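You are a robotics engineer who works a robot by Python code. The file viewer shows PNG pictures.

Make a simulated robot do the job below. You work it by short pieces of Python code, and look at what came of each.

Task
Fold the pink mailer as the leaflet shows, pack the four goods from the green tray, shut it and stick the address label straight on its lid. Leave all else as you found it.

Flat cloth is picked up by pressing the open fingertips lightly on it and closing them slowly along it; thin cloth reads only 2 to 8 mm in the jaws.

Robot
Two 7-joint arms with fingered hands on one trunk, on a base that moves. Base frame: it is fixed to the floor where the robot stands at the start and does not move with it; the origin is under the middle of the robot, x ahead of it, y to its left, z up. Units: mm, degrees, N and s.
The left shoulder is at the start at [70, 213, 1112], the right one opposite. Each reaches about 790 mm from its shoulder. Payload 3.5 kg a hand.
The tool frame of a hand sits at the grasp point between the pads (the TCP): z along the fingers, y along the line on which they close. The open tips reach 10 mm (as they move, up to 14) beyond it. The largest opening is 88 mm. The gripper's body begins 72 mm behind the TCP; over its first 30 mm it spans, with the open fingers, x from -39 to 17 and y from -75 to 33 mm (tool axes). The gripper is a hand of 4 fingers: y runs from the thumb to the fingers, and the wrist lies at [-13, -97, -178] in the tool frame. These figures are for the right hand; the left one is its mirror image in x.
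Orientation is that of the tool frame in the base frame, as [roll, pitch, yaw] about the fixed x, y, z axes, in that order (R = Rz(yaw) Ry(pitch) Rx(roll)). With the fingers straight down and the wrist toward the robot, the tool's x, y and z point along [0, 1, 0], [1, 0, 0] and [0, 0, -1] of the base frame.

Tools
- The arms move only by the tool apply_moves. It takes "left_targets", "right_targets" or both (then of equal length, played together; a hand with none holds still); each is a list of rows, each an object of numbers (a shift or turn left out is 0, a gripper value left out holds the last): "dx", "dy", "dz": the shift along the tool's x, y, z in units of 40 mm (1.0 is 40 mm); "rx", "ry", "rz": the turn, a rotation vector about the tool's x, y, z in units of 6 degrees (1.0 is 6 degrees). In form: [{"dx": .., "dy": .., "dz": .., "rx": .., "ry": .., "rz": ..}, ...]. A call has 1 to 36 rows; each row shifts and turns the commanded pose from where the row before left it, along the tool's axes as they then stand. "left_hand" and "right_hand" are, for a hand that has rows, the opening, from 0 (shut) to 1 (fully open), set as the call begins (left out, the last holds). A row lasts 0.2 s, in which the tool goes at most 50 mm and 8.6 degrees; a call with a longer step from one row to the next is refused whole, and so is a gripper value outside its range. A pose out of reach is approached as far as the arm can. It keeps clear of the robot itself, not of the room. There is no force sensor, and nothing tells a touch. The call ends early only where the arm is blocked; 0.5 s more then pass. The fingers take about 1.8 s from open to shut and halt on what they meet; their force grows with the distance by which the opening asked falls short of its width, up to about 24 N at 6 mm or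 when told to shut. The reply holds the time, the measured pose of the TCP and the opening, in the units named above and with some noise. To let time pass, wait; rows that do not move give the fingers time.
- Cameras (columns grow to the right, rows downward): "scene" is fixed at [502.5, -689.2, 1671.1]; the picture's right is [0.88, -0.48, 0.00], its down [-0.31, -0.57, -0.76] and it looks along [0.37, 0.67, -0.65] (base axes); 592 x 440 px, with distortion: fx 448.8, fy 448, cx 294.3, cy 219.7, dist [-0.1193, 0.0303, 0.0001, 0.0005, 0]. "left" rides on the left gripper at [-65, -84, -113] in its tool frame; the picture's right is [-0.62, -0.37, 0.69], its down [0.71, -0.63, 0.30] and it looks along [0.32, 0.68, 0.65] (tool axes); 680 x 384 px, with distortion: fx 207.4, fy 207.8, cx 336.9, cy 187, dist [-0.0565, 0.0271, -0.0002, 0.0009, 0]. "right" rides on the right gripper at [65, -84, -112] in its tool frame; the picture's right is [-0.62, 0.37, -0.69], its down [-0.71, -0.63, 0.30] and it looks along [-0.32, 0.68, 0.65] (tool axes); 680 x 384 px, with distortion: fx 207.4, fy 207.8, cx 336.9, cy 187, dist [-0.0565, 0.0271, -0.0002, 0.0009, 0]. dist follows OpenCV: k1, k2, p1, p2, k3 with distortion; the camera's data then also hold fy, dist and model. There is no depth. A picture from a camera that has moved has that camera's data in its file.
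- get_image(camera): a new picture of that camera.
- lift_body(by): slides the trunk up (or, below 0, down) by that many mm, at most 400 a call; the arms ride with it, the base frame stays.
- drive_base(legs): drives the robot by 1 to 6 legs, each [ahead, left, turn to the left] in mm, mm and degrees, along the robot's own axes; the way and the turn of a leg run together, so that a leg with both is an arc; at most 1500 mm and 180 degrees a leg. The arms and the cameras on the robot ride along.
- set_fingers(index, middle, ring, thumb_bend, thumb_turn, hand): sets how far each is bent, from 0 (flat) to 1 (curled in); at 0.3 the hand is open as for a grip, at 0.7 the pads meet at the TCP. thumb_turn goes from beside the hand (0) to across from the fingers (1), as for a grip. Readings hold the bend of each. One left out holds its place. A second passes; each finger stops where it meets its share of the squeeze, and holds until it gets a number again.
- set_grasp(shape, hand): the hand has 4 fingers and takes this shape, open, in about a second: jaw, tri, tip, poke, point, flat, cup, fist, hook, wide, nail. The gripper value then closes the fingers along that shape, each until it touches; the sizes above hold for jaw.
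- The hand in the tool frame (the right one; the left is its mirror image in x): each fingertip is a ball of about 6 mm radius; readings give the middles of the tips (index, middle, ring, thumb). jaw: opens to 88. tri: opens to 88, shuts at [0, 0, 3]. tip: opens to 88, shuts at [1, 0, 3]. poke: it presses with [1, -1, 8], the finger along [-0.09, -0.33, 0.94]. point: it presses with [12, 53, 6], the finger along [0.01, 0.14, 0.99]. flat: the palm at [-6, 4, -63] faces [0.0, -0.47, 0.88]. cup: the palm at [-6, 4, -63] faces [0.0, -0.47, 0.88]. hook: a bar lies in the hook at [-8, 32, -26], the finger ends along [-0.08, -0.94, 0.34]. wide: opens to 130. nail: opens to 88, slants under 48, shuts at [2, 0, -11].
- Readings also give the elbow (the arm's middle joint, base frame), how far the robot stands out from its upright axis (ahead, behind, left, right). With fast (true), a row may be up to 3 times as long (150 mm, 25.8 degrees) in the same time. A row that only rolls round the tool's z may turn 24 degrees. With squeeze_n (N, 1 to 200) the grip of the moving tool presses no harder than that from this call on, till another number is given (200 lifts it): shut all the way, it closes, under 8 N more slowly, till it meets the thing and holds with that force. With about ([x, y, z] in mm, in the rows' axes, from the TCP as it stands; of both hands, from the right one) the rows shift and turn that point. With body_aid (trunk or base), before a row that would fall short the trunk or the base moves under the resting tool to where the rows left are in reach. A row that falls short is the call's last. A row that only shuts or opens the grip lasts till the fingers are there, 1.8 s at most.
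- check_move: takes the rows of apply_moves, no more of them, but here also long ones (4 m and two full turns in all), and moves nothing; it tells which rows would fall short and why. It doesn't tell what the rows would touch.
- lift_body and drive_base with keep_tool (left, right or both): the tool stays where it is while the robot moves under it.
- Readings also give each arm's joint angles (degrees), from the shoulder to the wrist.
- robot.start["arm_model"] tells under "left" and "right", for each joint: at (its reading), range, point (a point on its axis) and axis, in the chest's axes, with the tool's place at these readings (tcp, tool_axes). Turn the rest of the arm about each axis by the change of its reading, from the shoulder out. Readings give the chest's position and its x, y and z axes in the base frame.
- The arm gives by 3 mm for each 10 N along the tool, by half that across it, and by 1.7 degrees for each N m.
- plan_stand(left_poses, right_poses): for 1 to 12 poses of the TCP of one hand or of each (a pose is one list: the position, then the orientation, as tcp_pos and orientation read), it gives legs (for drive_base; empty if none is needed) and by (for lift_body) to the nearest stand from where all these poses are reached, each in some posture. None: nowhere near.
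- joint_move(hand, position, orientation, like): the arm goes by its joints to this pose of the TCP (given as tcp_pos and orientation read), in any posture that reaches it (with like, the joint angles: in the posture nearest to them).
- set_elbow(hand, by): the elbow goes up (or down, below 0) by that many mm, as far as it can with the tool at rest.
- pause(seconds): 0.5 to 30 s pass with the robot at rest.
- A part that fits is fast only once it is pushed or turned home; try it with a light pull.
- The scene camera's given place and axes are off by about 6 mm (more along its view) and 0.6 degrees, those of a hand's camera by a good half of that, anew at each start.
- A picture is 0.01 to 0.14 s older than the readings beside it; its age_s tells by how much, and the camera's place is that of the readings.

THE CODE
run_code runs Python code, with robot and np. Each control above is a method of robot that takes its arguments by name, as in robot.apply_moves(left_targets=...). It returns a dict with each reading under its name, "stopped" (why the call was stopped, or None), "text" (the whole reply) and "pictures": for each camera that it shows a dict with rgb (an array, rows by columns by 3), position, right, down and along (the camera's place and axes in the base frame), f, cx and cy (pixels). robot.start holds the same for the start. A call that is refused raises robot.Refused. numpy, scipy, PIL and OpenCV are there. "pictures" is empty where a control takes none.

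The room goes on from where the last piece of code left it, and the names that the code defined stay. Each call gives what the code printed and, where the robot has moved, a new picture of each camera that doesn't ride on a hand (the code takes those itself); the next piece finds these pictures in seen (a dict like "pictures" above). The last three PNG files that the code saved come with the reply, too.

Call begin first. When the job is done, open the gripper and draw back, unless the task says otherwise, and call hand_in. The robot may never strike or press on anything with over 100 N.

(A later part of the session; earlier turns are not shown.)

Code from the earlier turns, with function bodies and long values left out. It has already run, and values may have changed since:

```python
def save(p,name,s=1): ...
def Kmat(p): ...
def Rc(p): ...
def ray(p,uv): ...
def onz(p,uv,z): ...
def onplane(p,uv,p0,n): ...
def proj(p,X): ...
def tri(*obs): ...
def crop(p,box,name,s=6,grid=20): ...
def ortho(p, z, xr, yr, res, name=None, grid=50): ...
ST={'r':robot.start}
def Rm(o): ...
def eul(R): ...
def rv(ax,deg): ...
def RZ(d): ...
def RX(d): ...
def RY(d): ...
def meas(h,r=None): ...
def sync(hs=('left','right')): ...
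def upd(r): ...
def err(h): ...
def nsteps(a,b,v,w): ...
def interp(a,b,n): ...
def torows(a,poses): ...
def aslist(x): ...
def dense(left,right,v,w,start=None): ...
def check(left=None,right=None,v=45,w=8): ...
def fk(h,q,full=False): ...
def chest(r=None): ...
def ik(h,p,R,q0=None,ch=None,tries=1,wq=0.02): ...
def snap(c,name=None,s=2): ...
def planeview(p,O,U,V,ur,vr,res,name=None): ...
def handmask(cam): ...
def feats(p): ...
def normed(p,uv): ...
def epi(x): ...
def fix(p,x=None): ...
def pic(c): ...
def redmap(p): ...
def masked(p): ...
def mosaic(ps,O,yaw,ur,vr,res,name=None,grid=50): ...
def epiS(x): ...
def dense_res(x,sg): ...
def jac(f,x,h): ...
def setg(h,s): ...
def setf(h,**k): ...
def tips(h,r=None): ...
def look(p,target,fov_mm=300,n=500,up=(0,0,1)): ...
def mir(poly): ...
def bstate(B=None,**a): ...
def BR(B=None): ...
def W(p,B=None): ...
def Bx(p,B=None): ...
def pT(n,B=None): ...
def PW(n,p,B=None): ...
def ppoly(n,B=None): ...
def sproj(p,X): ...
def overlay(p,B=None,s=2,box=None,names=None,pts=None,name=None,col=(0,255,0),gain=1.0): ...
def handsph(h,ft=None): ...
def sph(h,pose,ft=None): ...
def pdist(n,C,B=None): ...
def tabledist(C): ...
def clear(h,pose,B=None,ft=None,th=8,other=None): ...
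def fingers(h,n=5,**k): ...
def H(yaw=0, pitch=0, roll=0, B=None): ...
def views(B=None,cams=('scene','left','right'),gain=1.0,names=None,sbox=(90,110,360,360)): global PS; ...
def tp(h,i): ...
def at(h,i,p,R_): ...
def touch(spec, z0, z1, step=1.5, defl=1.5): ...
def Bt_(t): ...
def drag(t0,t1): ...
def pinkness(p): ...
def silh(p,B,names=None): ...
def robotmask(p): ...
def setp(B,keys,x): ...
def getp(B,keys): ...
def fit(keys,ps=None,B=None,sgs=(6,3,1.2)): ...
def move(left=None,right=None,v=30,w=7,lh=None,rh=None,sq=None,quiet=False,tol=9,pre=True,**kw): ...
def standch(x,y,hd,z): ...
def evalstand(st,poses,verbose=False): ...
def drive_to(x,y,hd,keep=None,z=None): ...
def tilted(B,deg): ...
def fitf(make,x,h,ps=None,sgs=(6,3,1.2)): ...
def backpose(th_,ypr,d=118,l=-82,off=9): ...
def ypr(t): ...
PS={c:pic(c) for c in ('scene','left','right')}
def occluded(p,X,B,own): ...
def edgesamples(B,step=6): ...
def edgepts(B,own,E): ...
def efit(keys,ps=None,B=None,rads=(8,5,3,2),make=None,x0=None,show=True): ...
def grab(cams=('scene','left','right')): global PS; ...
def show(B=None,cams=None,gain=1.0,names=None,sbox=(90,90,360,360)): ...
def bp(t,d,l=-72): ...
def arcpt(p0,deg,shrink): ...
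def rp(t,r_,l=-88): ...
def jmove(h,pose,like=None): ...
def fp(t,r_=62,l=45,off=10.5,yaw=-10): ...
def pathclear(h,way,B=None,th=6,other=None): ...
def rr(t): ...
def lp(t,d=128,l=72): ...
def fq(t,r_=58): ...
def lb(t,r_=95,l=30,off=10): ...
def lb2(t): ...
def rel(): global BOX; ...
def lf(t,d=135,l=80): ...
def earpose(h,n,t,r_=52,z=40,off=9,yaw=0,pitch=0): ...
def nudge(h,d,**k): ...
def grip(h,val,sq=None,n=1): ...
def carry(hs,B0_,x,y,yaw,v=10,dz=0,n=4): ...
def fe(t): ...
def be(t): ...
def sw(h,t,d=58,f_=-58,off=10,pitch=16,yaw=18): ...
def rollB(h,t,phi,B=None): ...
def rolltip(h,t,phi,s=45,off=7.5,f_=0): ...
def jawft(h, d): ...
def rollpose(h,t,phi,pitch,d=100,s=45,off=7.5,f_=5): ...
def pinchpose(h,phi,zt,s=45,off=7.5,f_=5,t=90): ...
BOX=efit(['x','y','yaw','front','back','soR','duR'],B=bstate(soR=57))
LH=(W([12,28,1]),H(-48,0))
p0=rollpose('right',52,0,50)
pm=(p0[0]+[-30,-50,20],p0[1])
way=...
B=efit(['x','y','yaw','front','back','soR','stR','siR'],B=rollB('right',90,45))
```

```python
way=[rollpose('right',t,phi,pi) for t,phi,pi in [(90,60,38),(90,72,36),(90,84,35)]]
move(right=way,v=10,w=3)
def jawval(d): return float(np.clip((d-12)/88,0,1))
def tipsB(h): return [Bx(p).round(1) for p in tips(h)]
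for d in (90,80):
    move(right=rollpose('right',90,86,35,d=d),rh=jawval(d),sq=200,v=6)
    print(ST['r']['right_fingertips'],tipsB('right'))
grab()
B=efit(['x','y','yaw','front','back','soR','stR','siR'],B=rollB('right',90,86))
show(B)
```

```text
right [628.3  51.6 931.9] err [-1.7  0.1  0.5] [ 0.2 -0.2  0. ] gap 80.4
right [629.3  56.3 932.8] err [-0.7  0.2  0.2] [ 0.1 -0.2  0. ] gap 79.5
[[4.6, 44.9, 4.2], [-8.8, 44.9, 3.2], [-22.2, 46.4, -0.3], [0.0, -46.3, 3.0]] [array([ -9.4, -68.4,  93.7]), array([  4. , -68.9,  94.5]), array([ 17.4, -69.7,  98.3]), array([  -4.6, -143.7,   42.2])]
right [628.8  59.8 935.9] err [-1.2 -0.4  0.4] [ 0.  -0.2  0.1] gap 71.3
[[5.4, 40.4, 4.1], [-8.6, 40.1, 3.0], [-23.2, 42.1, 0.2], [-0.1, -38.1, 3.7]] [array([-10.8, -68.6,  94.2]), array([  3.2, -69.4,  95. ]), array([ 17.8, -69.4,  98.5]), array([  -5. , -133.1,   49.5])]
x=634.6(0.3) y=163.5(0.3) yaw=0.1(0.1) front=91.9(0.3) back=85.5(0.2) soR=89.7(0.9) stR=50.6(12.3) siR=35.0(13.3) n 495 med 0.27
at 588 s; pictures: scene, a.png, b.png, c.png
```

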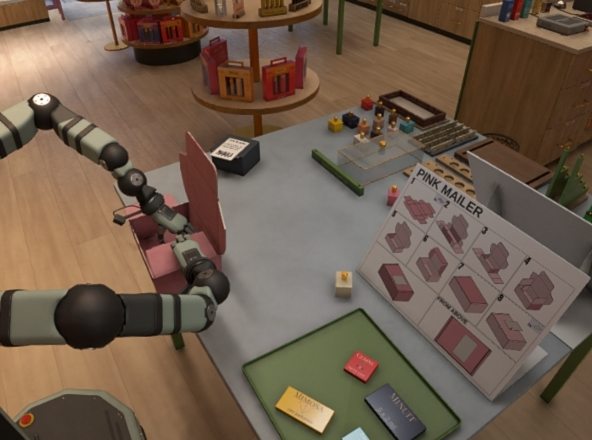

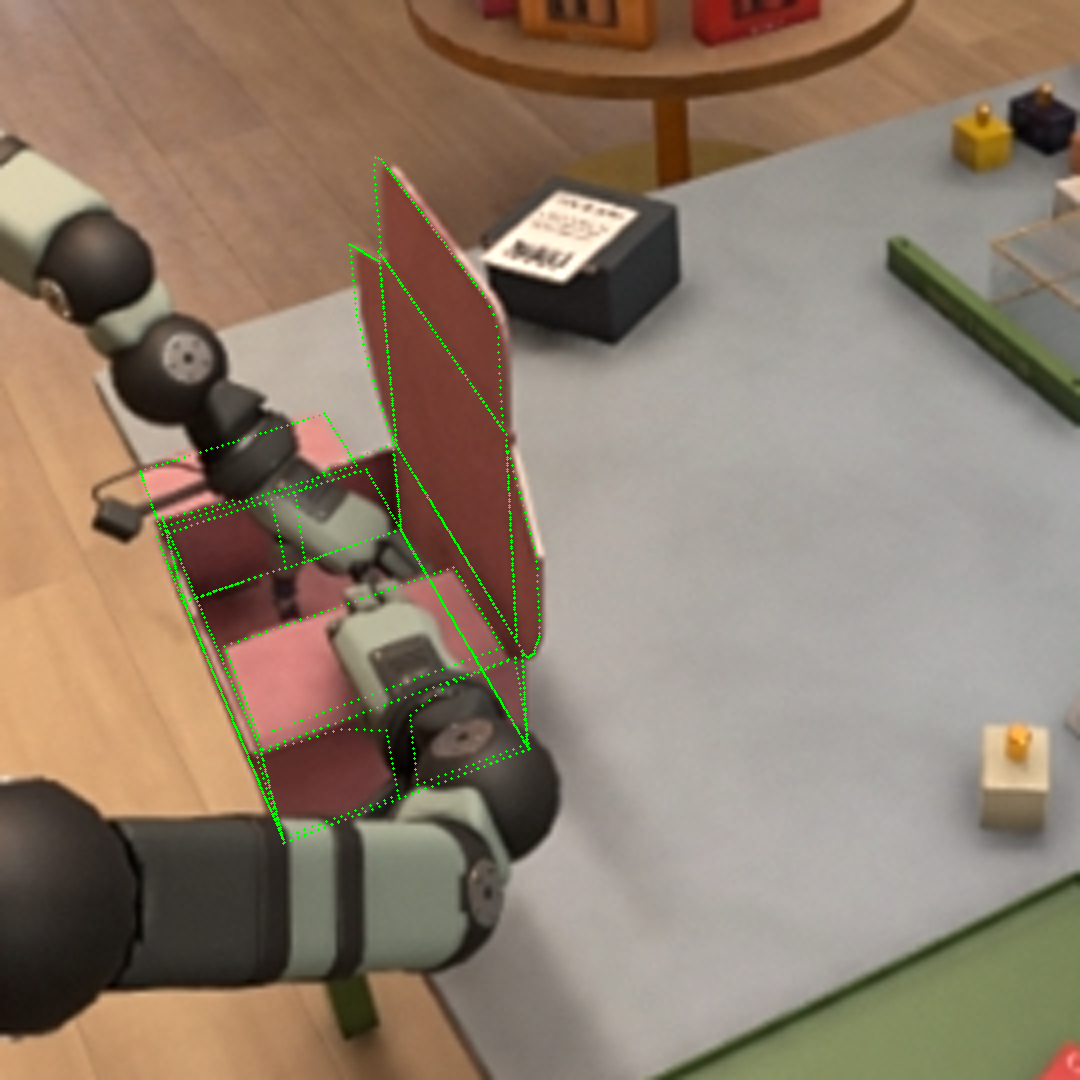

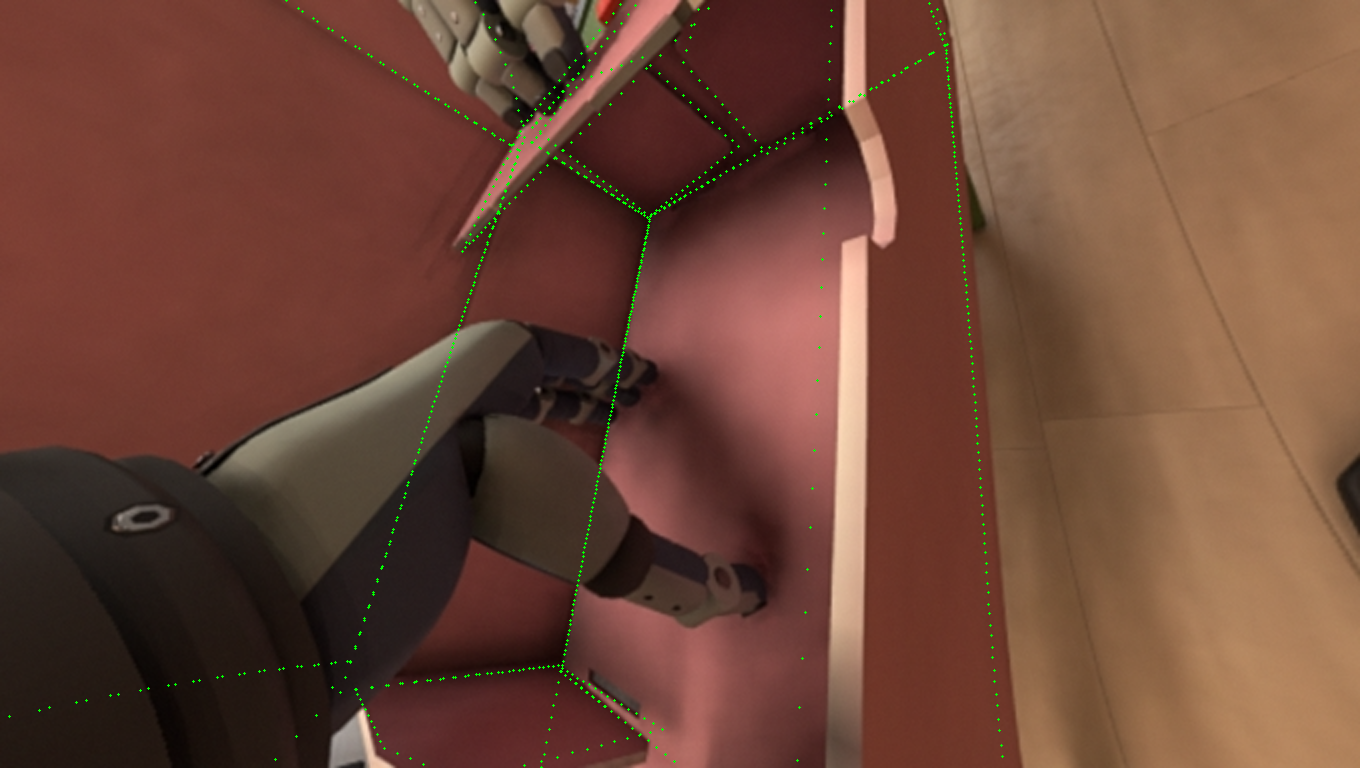

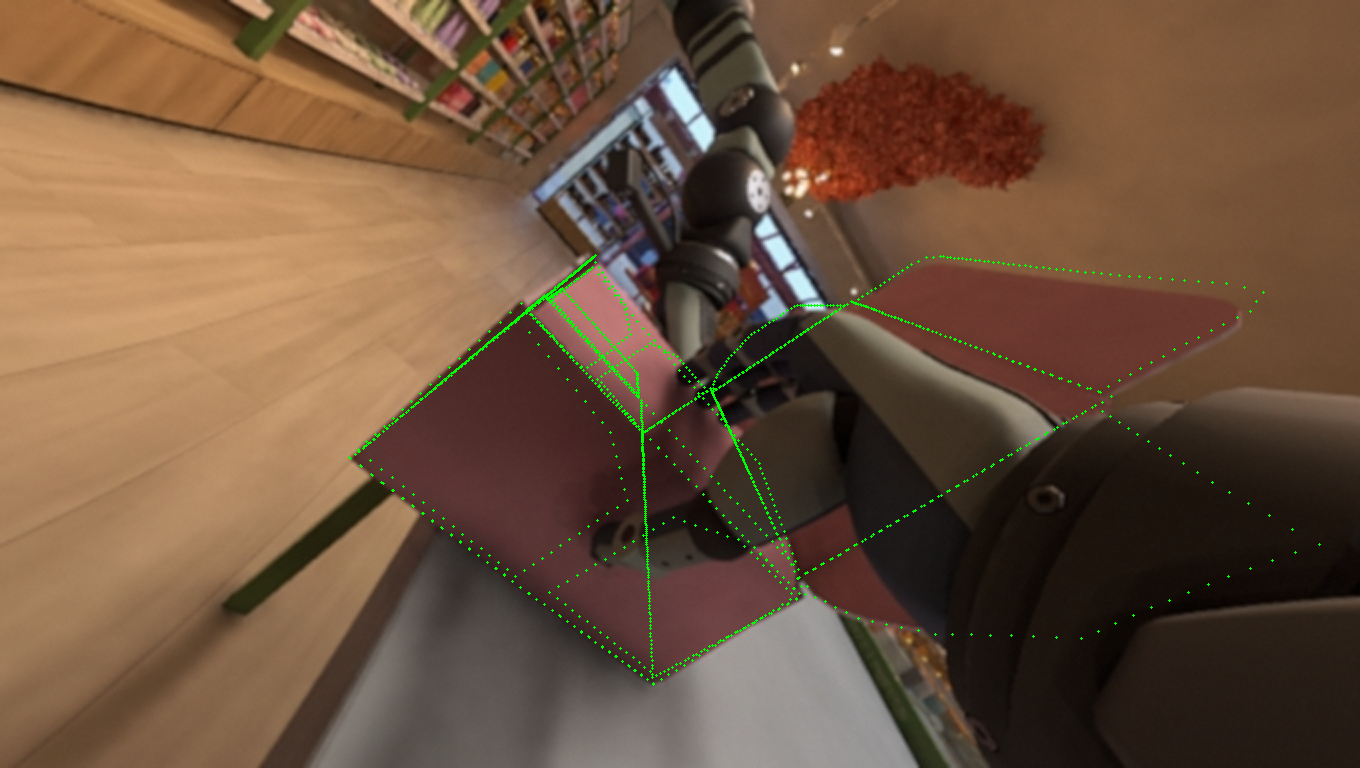

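```python
for phi,zt in [(92,51),(110,48),(125,45),(140,42)]:
    p,d,pi=pinchpose('right',phi,zt)
    move(right=p,rh=jawval(d),v=5,w=3)
    print(phi,round(d),round(pi),tipsB('right'))
grab()
B=efit(['x','y','yaw','back','soR','stR','siR'],B=bstate(rollB('right',90,140),front=88))
show(B)
```

```text
right [629.1  64.9 934.1] err [-0.9 -0.  -0.1] [0.2 0.1 0.1] gap 60.6
92 70 33 [array([-10.7, -66.9,  89.6]), array([  4. , -66.5,  91. ]), array([ 17.7, -69.4,  92.5]), array([  -4.9, -126. ,   51. ])]
right [629.9  65.6 926.1] err [-0.1  0.   0.7] [ 0.1 -0.1 -0.2] gap 52.2
110 64 24 [array([ -8.7, -70.1,  73.9]), array([  4.5, -68. ,  74.9]), array([ 18.8, -71. ,  77.2]), array([  -4. , -126.7,   48.5])]
right [628.3  65.3 918.1] err [-1.7  1.   0.2] [0.3 0.  0.1] gap 45.0
125 58 17 [array([-10.7, -70.9,  62.2]), array([  3.2, -70. ,  61.8]), array([ 16.9, -73.7,  63.9]), array([  -4.8, -125.8,   46.7])]
right [629.1  62.1 912.4] err [-0.9  0.5  1.4] [ 0.1 -0.1  0. ] gap 38.5
140 51 10 [array([-10.2, -78.2,  52.5]), array([  5.2, -77.1,  53. ]), array([ 18.2, -79. ,  55.5]), array([  -4.6, -125.8,   44.9])]
x=635.1(0.3) y=163.1(0.4) yaw=-0.4(0.2) back=86.8(0.2) soR=91.4(0.6) stR=98.3(7.7) siR=33.1(8.6) n 394 med 0.46
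at 598 s; pictures: scene, a.png, b.png, c.png
```

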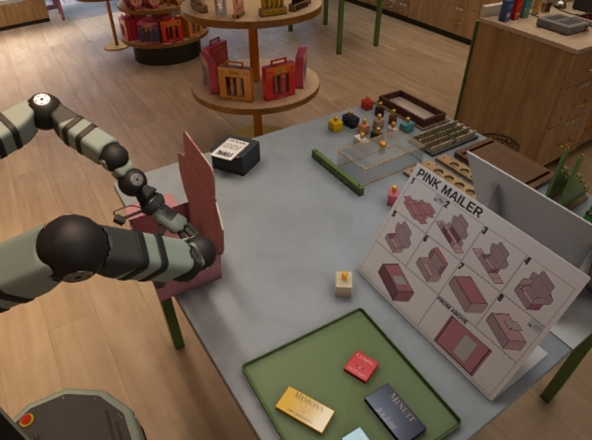

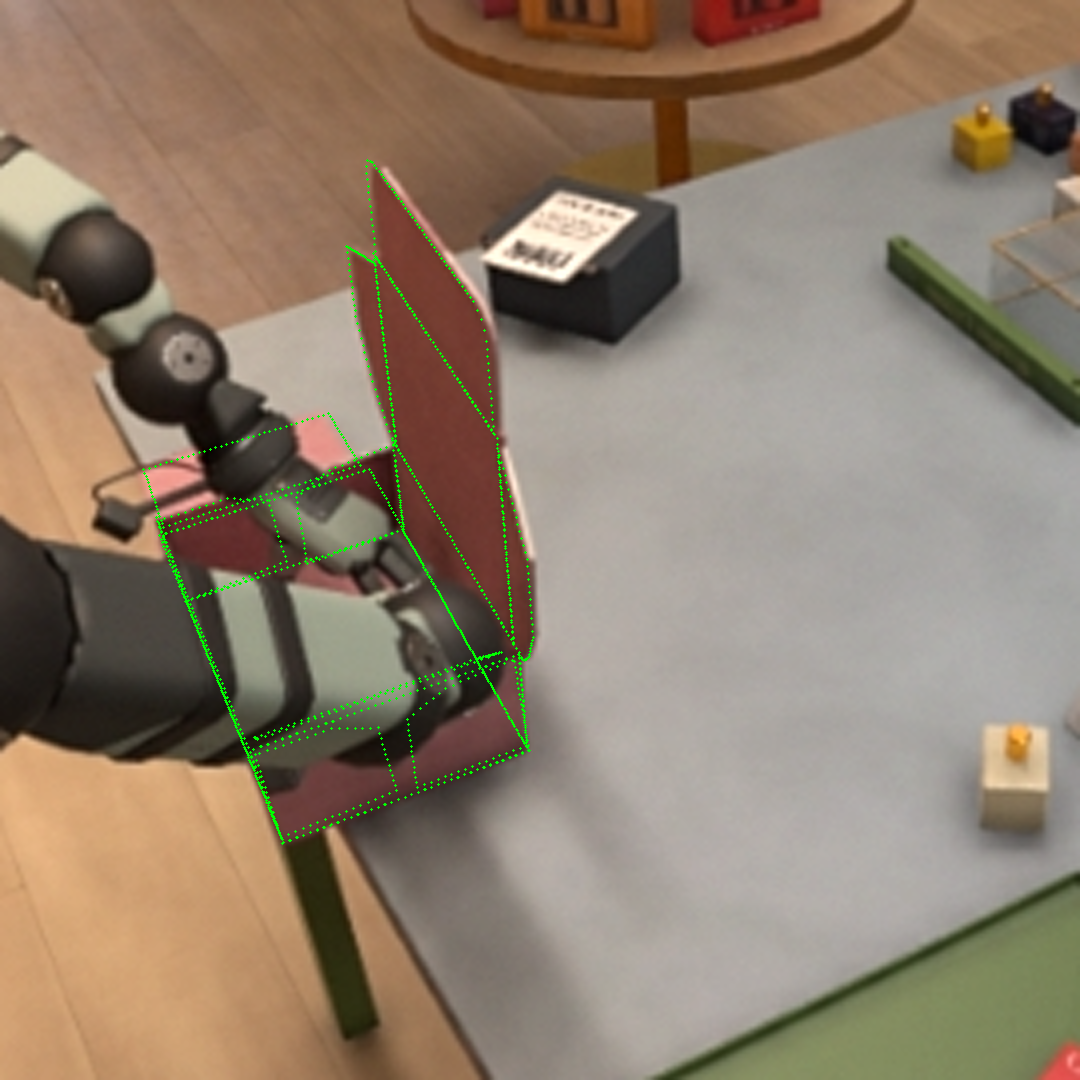

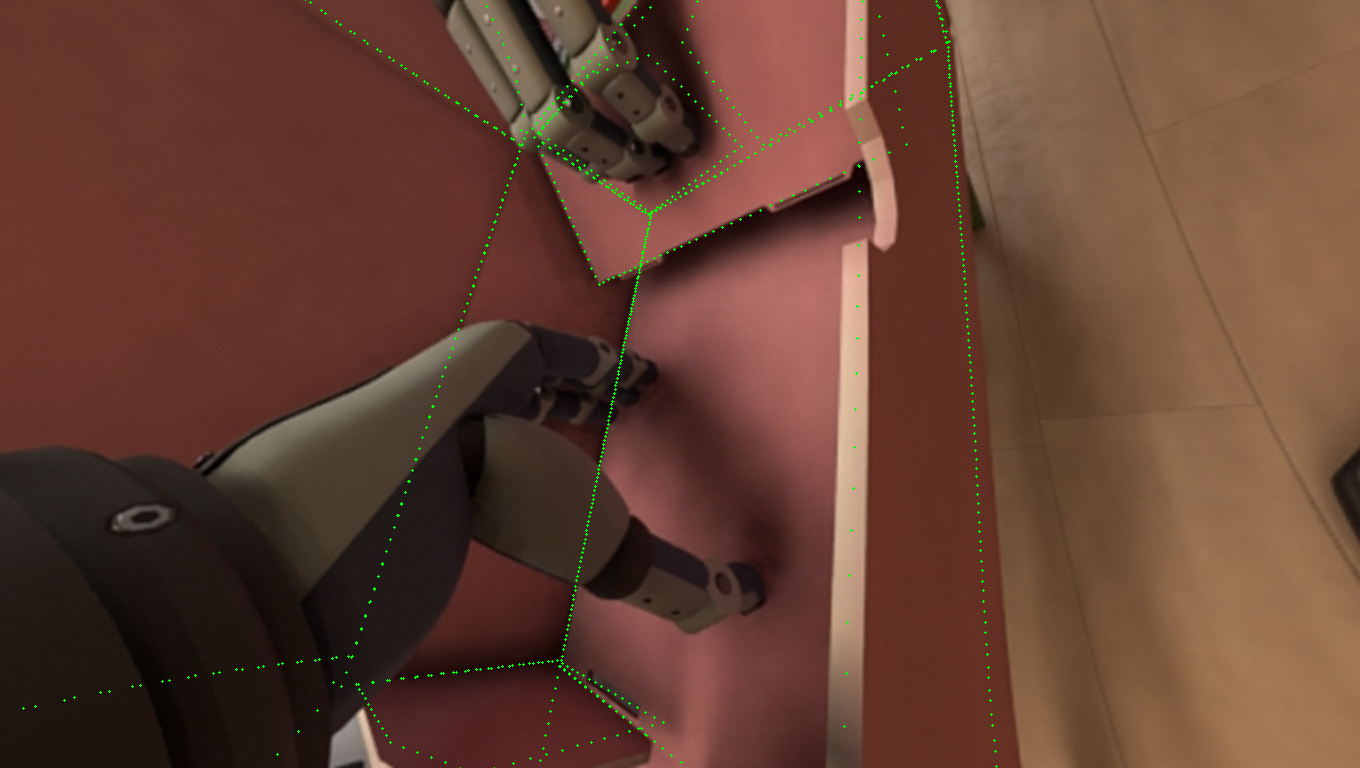

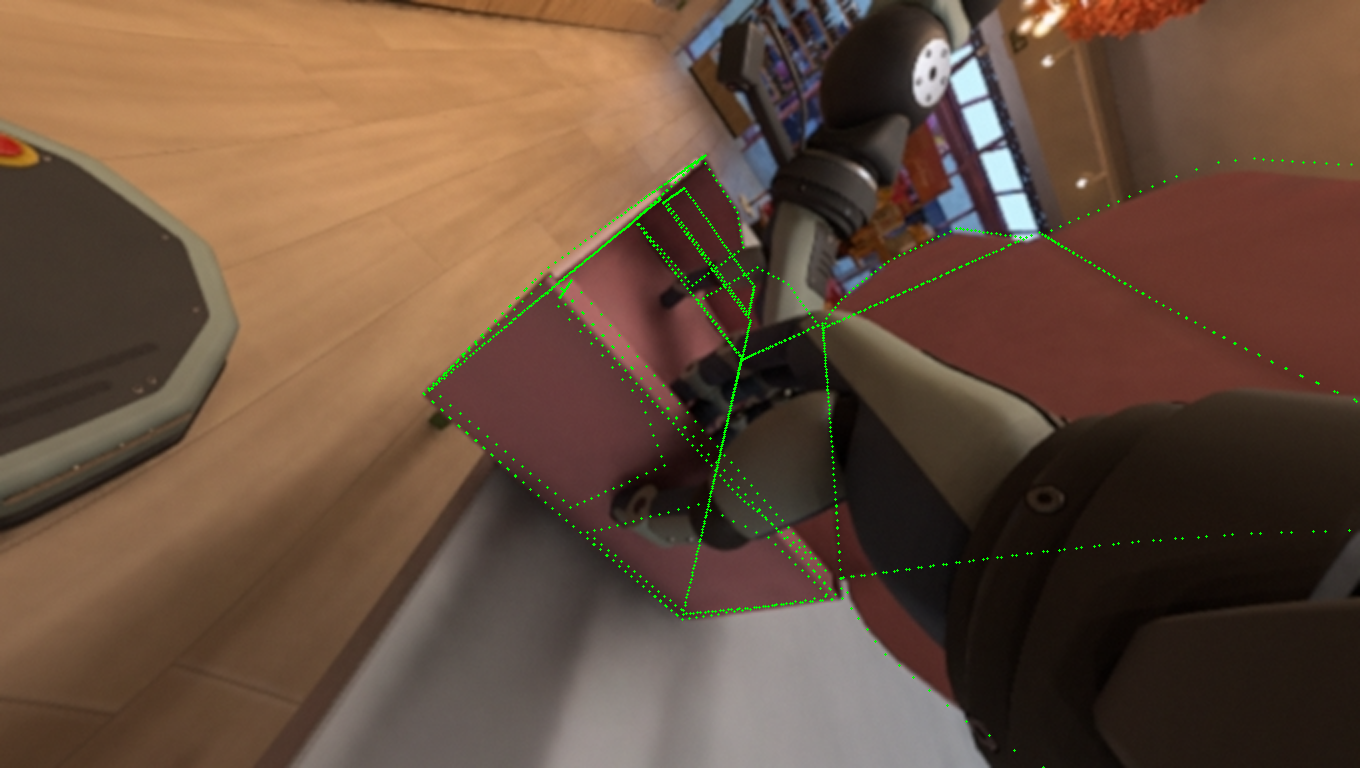

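```python
for phi,zt in [(152,40),(163,38),(172,36)]:
    p,d,pi=pinchpose('right',phi,zt)
    move(right=p,rh=jawval(d),v=4,w=3)
    print(phi,round(d),round(pi),tipsB('right'))
grab()
crop(PS['left'],(250,20,450,150),'a.png',s=6)
save(PS['right'],'b.png',s=2)
```

```text
right [629.2  58.5 906.8] err [-0.8 -0.1  0.4] [ 0.1 -0.2 -0.1] gap 31.8
152 43 5 [array([ -9.3, -84. ,  44.3]), array([  4.5, -84.8,  44.1]), array([ 18.6, -85.2,  47.4]), array([  -4.7, -127.5,   41.1])]
right [628.9  53.6 903.5] err [-1.1 -1.6  0.8] [ 0.1 -0.  -0.1] gap 21.2
163 36 1 [array([ -9.6, -96.2,  40.4]), array([  3.9, -95.8,  39.8]), array([ 16.9, -95.9,  43.5]), array([  -4.8, -124.8,   40.5])]
right [628.8  53.9 901.6] err [-1.2  1.9  1.6] [-0.  -0.1 -0.2] gap 18.2
172 29 -2 [array([ -9.4, -97. ,  38. ]), array([  5.1, -96.4,  38.1]), array([ 17.3, -96.1,  39.5]), array([  -5.2, -123.2,   38.8])]
at 607 s; pictures: scene, a.png, b.png
```

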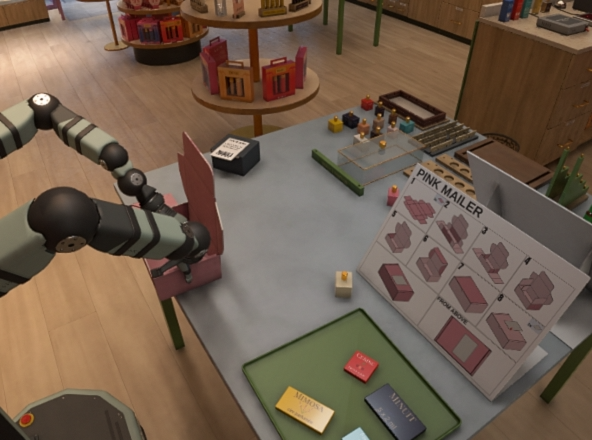

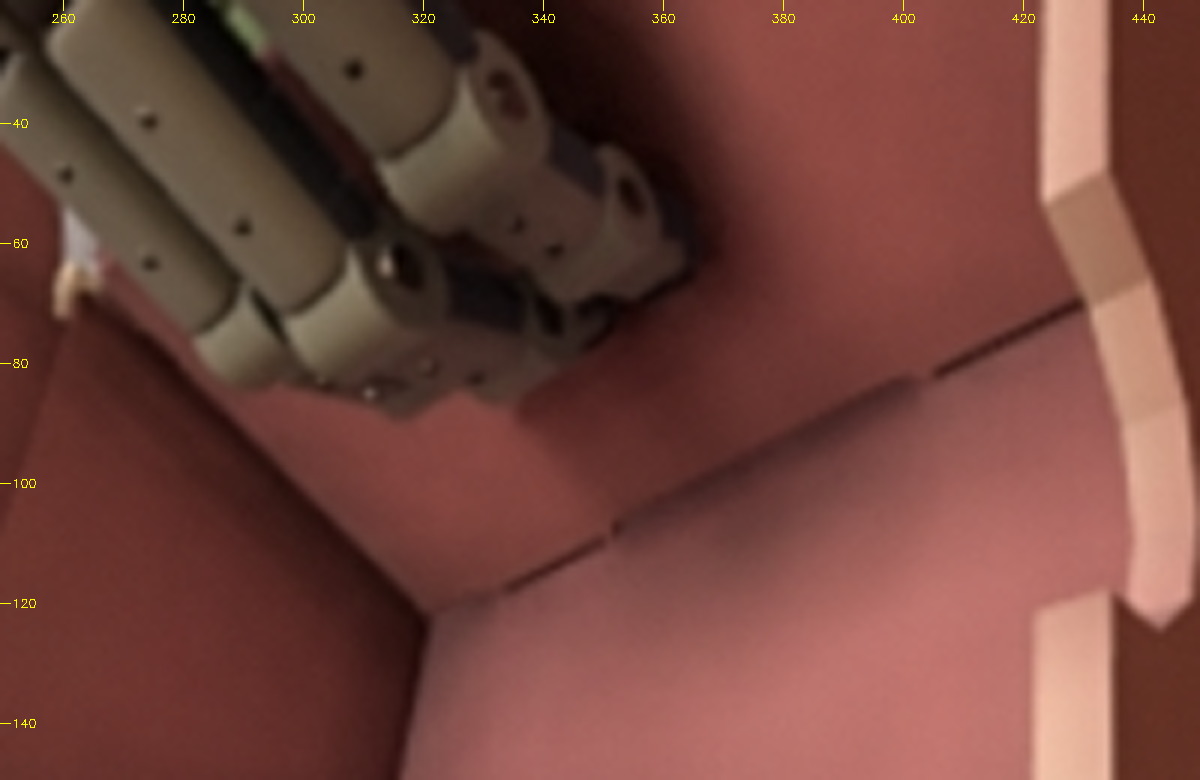

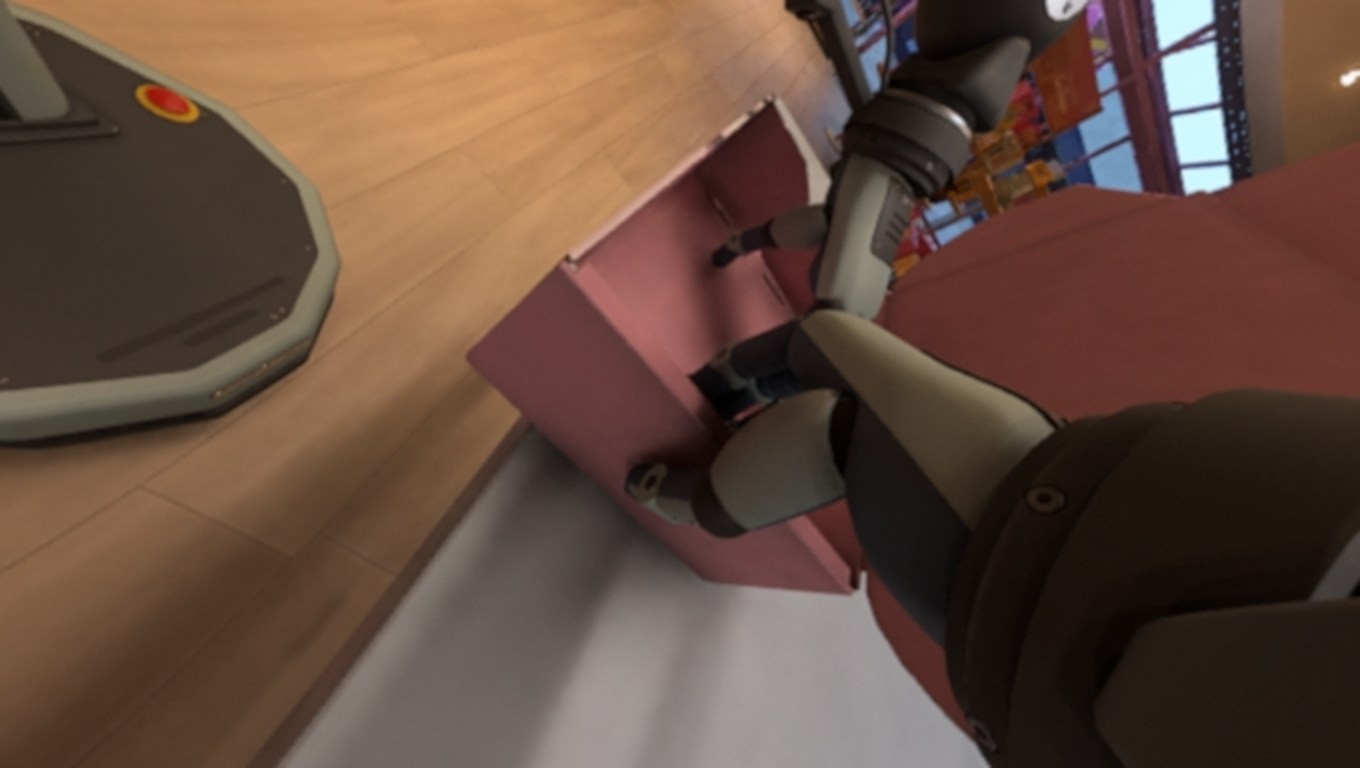

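```python
p=(W([-4,-113.5,37]),H(90,-1))
move(right=p,rh=0.1,v=3,w=3); print(tipsB('right'))
grip('right',0.0,n=3); print(tipsB('right'),err('right'))
grab()
crop(PS['left'],(250,20,450,150),'a.png',s=6)
save(PS['right'],'b.png',s=2)
```

```text
right [629.8  52.8 901.9] err [-0.2  2.5  3.4] [ 0.2 -0.2  0.1] gap 18.1
[array([ -8.8, -97.8,  38.2]), array([  6.1, -97.4,  38.6]), array([ 18.8, -98. ,  39.9]), array([  -5. , -124.8,   38.4])]
right gap 16.0 [[4.7, 11.5, 1.8], [-9.2, 12.7, 1.9], [-24.0, 12.2, -1.4], [1.2, -12.9, 2.8]]
[array([ -8.7, -99.8,  38.4]), array([  5.2, -98.5,  38.3]), array([ 20. , -99. ,  41.7]), array([  -5.2, -124.2,   37.8])] (array([-0. ,  2.3,  3.4]), array([ 0.1, -0.2,  0.1]))
at 612 s; pictures: scene, a.png, b.png
```

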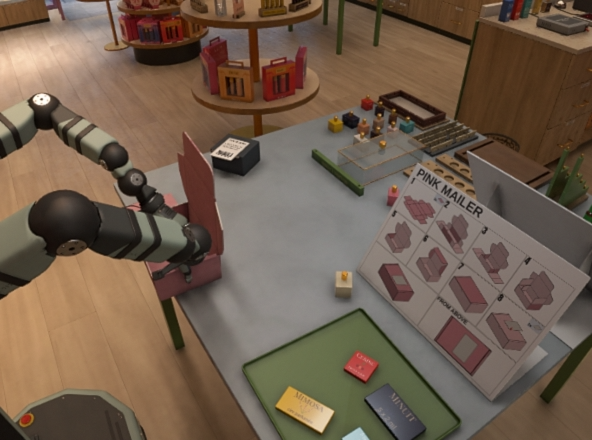

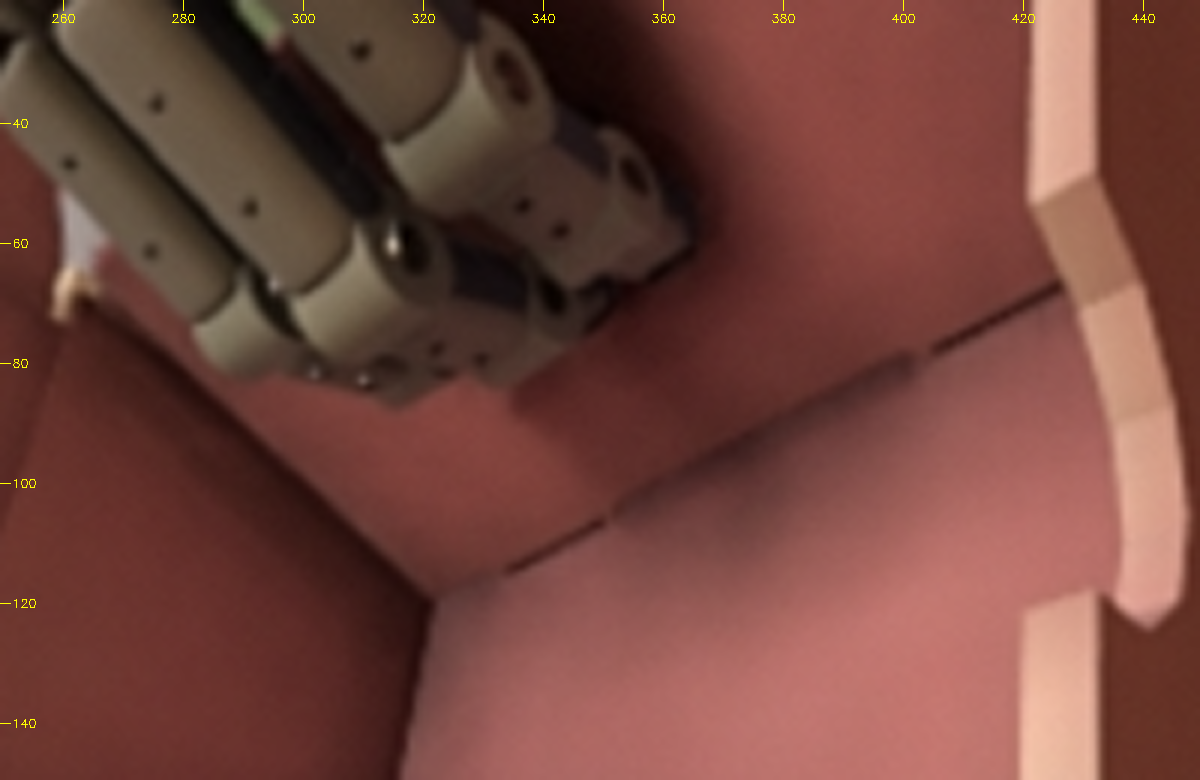

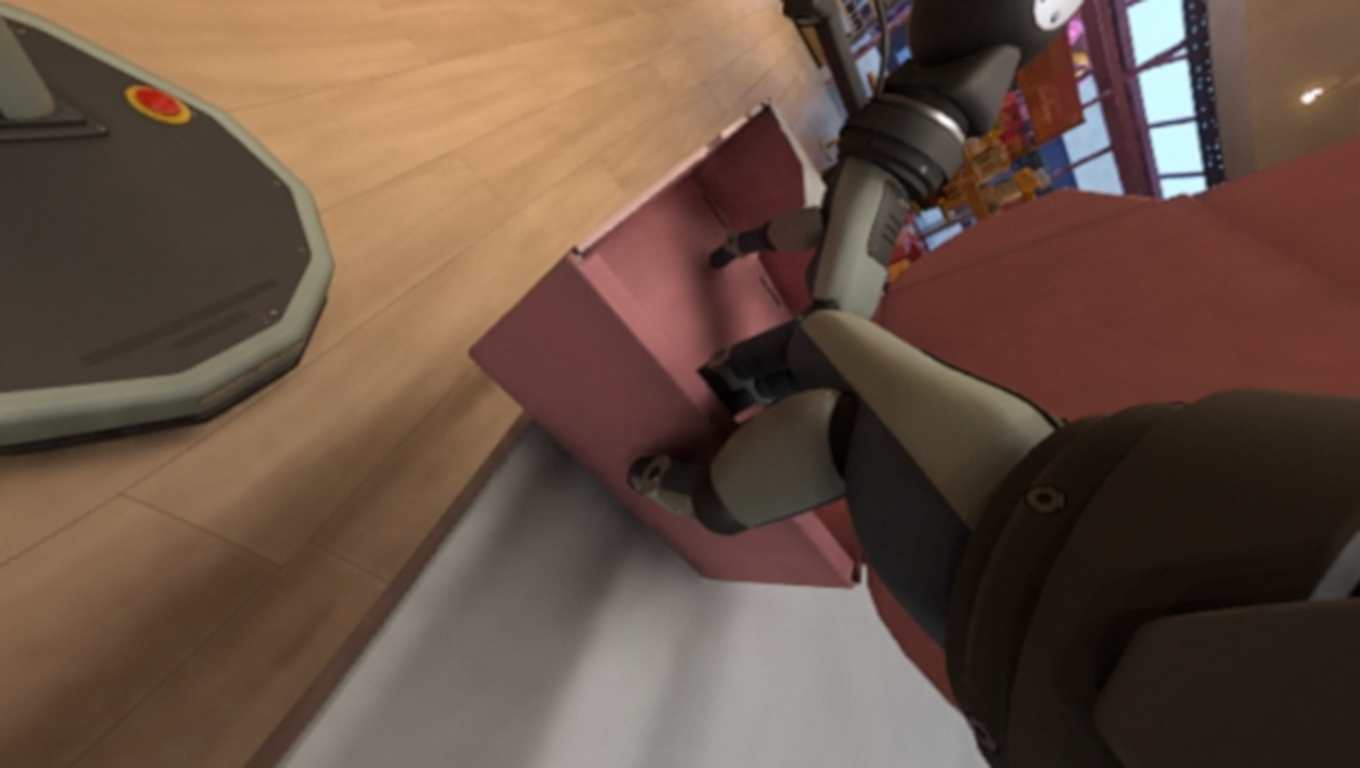

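```python
def edgeL(uvs,cam='left',z=1.5):
    for uv in uvs: print(uv,Bx(onz(PS[cam],uv,BOX['O'][2]+z)).round(1))
edgeL([(322,119),(335,114.5),(350,106.5),(405,78.5),(425,67)])
nudge('right',[0,0,4.5],v=3); print(tipsB('right'))
grip('right',0.0,n=3); print(tipsB('right'),err('right'))
grab()
crop(PS['left'],(250,20,450,150),'a.png',s=6)
```

```text
(322, 119) [ 75.1 -98.7   1.5]
(335, 114.5) [ 52.6 -95.2   1.5]
(350, 106.5) [ 30.9 -95.5   1.5]
(405, 78.5) [-28.9 -95.3   1.5]
(425, 67) [-45.2 -96.7   1.5]
right [629.5  50.9 902.6] err [-0.5  0.6 -0.4] [-0.1  0.  -0.1] gap 14.3
[array([  -9.4, -101.6,   39.2]), array([   4.2, -101.9,   39.4]), array([  19.5, -102.2,   41.8]), array([  -4. , -123.6,   41. ])]
right gap 13.5 [[6.0, 10.0, 1.6], [-8.7, 11.1, 1.5], [-23.0, 11.3, -1.0], [-0.5, -10.7, 0.3]]
[array([ -10.4, -103.3,   39.2]), array([   4.3, -102.3,   39.3]), array([  18.6, -102. ,   41.8]), array([  -3.9, -124. ,   40.9])] (array([-0.4,  0.2, -0.5]), array([-0.1,  0. , -0.1]))
at 618 s; pictures: scene, a.png
```

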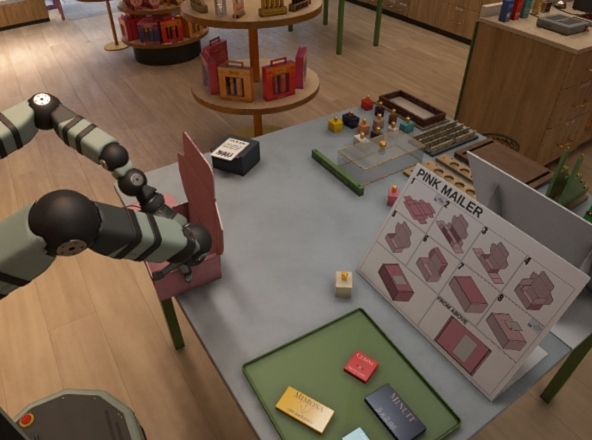

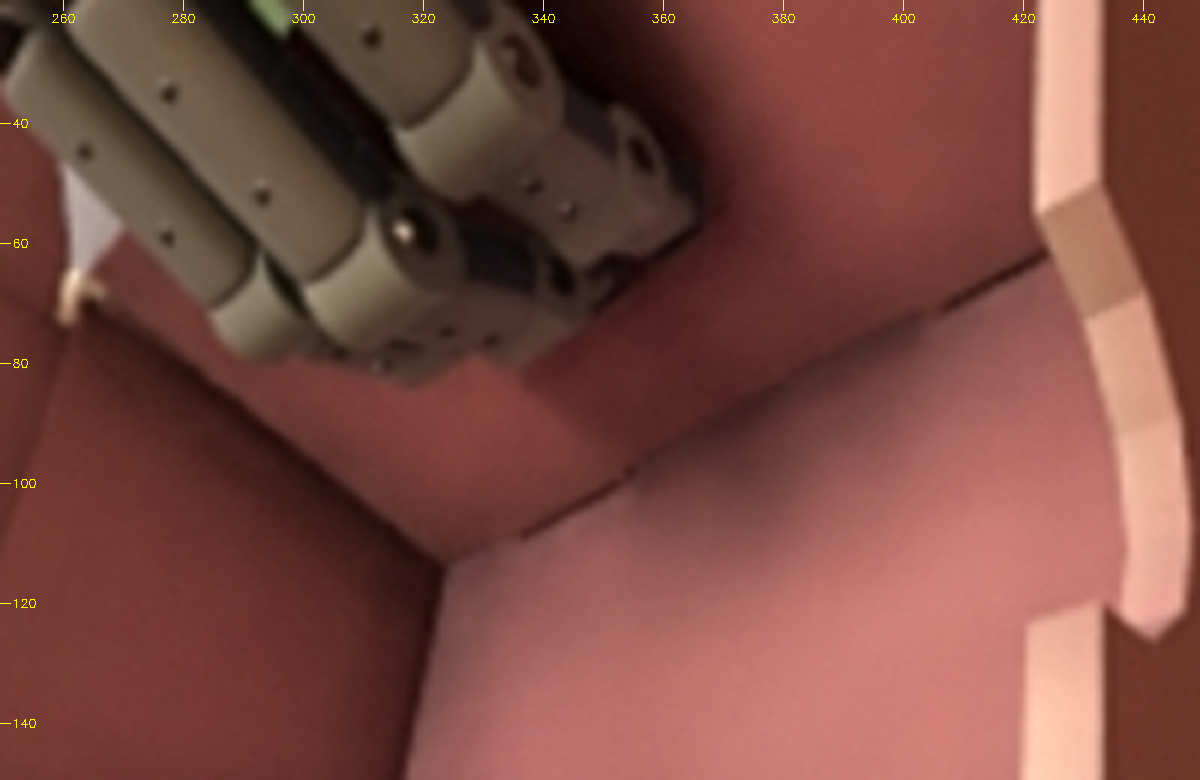

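```python
edgeL([(323.5,114),(336.5,109.5),(354,99.5),(406,72),(423,62.5)])
print('slots before'); edgeL([(336.5,104.5),(357.5,93.5),(403,66),(422,55)])
print(err('left'))
crop(PS['left'],(310,50,440,125),'a.png',s=10,grid=10)
save(PS['right'],'b.png',s=2)
```

```text
(323.5, 114) [  75.2 -107.     1.5]
(336.5, 109.5) [  52.4 -102.9    1.5]
(354, 99.5) [  27.3 -103.6    1.5]
(406, 72) [ -28.9 -103.     1.5]
(423, 62.5) [ -43.  -103.4    1.5]
slots before
(336.5, 104.5) [  54.  -110.4    1.5]
(357.5, 93.5) [  23.6 -109.1    1.5]
(403, 66) [ -25.9 -111.6    1.5]
(422, 55) [ -42.1 -111.9    1.5]
(array([ 1.8, -1.2,  8.2]), array([-0.6, -1.1,  0.2]))
at 618 s; pictures: a.png, b.png
```

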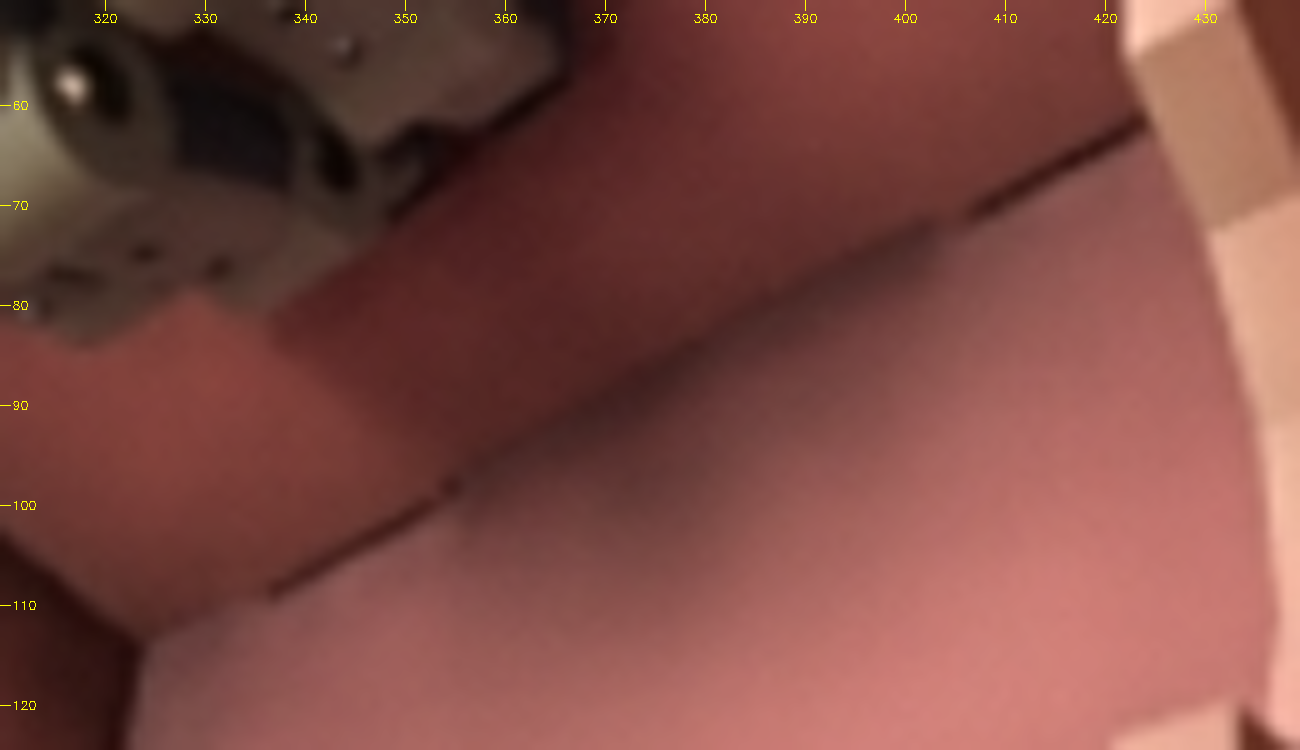

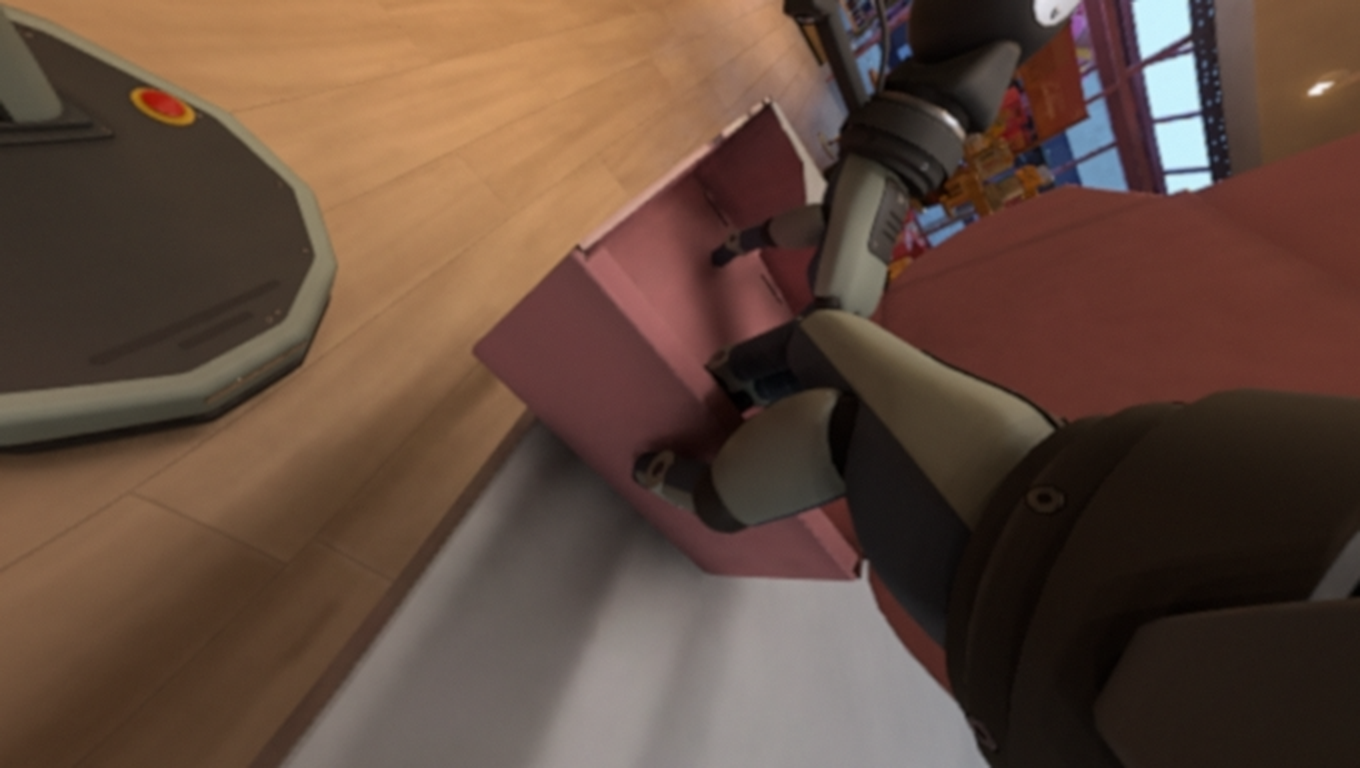

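```python
grip('right',0.27,n=2); print(tipsB('right'))
move(right=(W([-4,-112,23]),H(90,1)),v=4); print(tipsB('right'))
grab(('left',)); crop(PS['left'],(310,50,440,125),'a.png',s=10,grid=10)
grip('right',0.0,n=4); print(tipsB('right'),err('right'))
grab()
crop(PS['left'],(310,50,440,125),'b.png',s=10,grid=10)
save(PS['right'],'c.png',s=2)
```

```text
right gap 24.0 [[4.3, 17.0, 4.1], [-9.9, 17.6, 3.2], [-23.0, 18.1, 0.0], [-0.7, -19.2, 2.1]]
[array([ -8.9, -95.8,  36.9]), array([  5.3, -95.2,  37.8]), array([ 18.4, -94.6,  41. ]), array([  -3.9, -132. ,   39.5])]
right [628.3  52.5 885.2] err [-1.7  0.7  0.7] [-0.1  0.  -0.1] gap 24.0
[array([-10. , -94.3,  19.9]), array([  4.2, -93.7,  20.8]), array([ 17.3, -93.3,  24. ]), array([  -5. , -130.5,   21.3])]
right gap 0.0 [[5.1, 2.0, 3.4], [-8.7, 2.9, 3.1], [-23.7, 3.0, 1.1], [0.7, -14.3, 1.6]]
[array([  -9.2, -108.9,   20.3]), array([   4.6, -108. ,   20.7]), array([  19.6, -107.9,   22.7]), array([  -4.8, -125.2,   21.9])] (array([-0.1,  1.1,  0.7]), array([-0.1, -0.1,  0. ]))
at 629 s; pictures: scene, a.png, b.png, c.png
```

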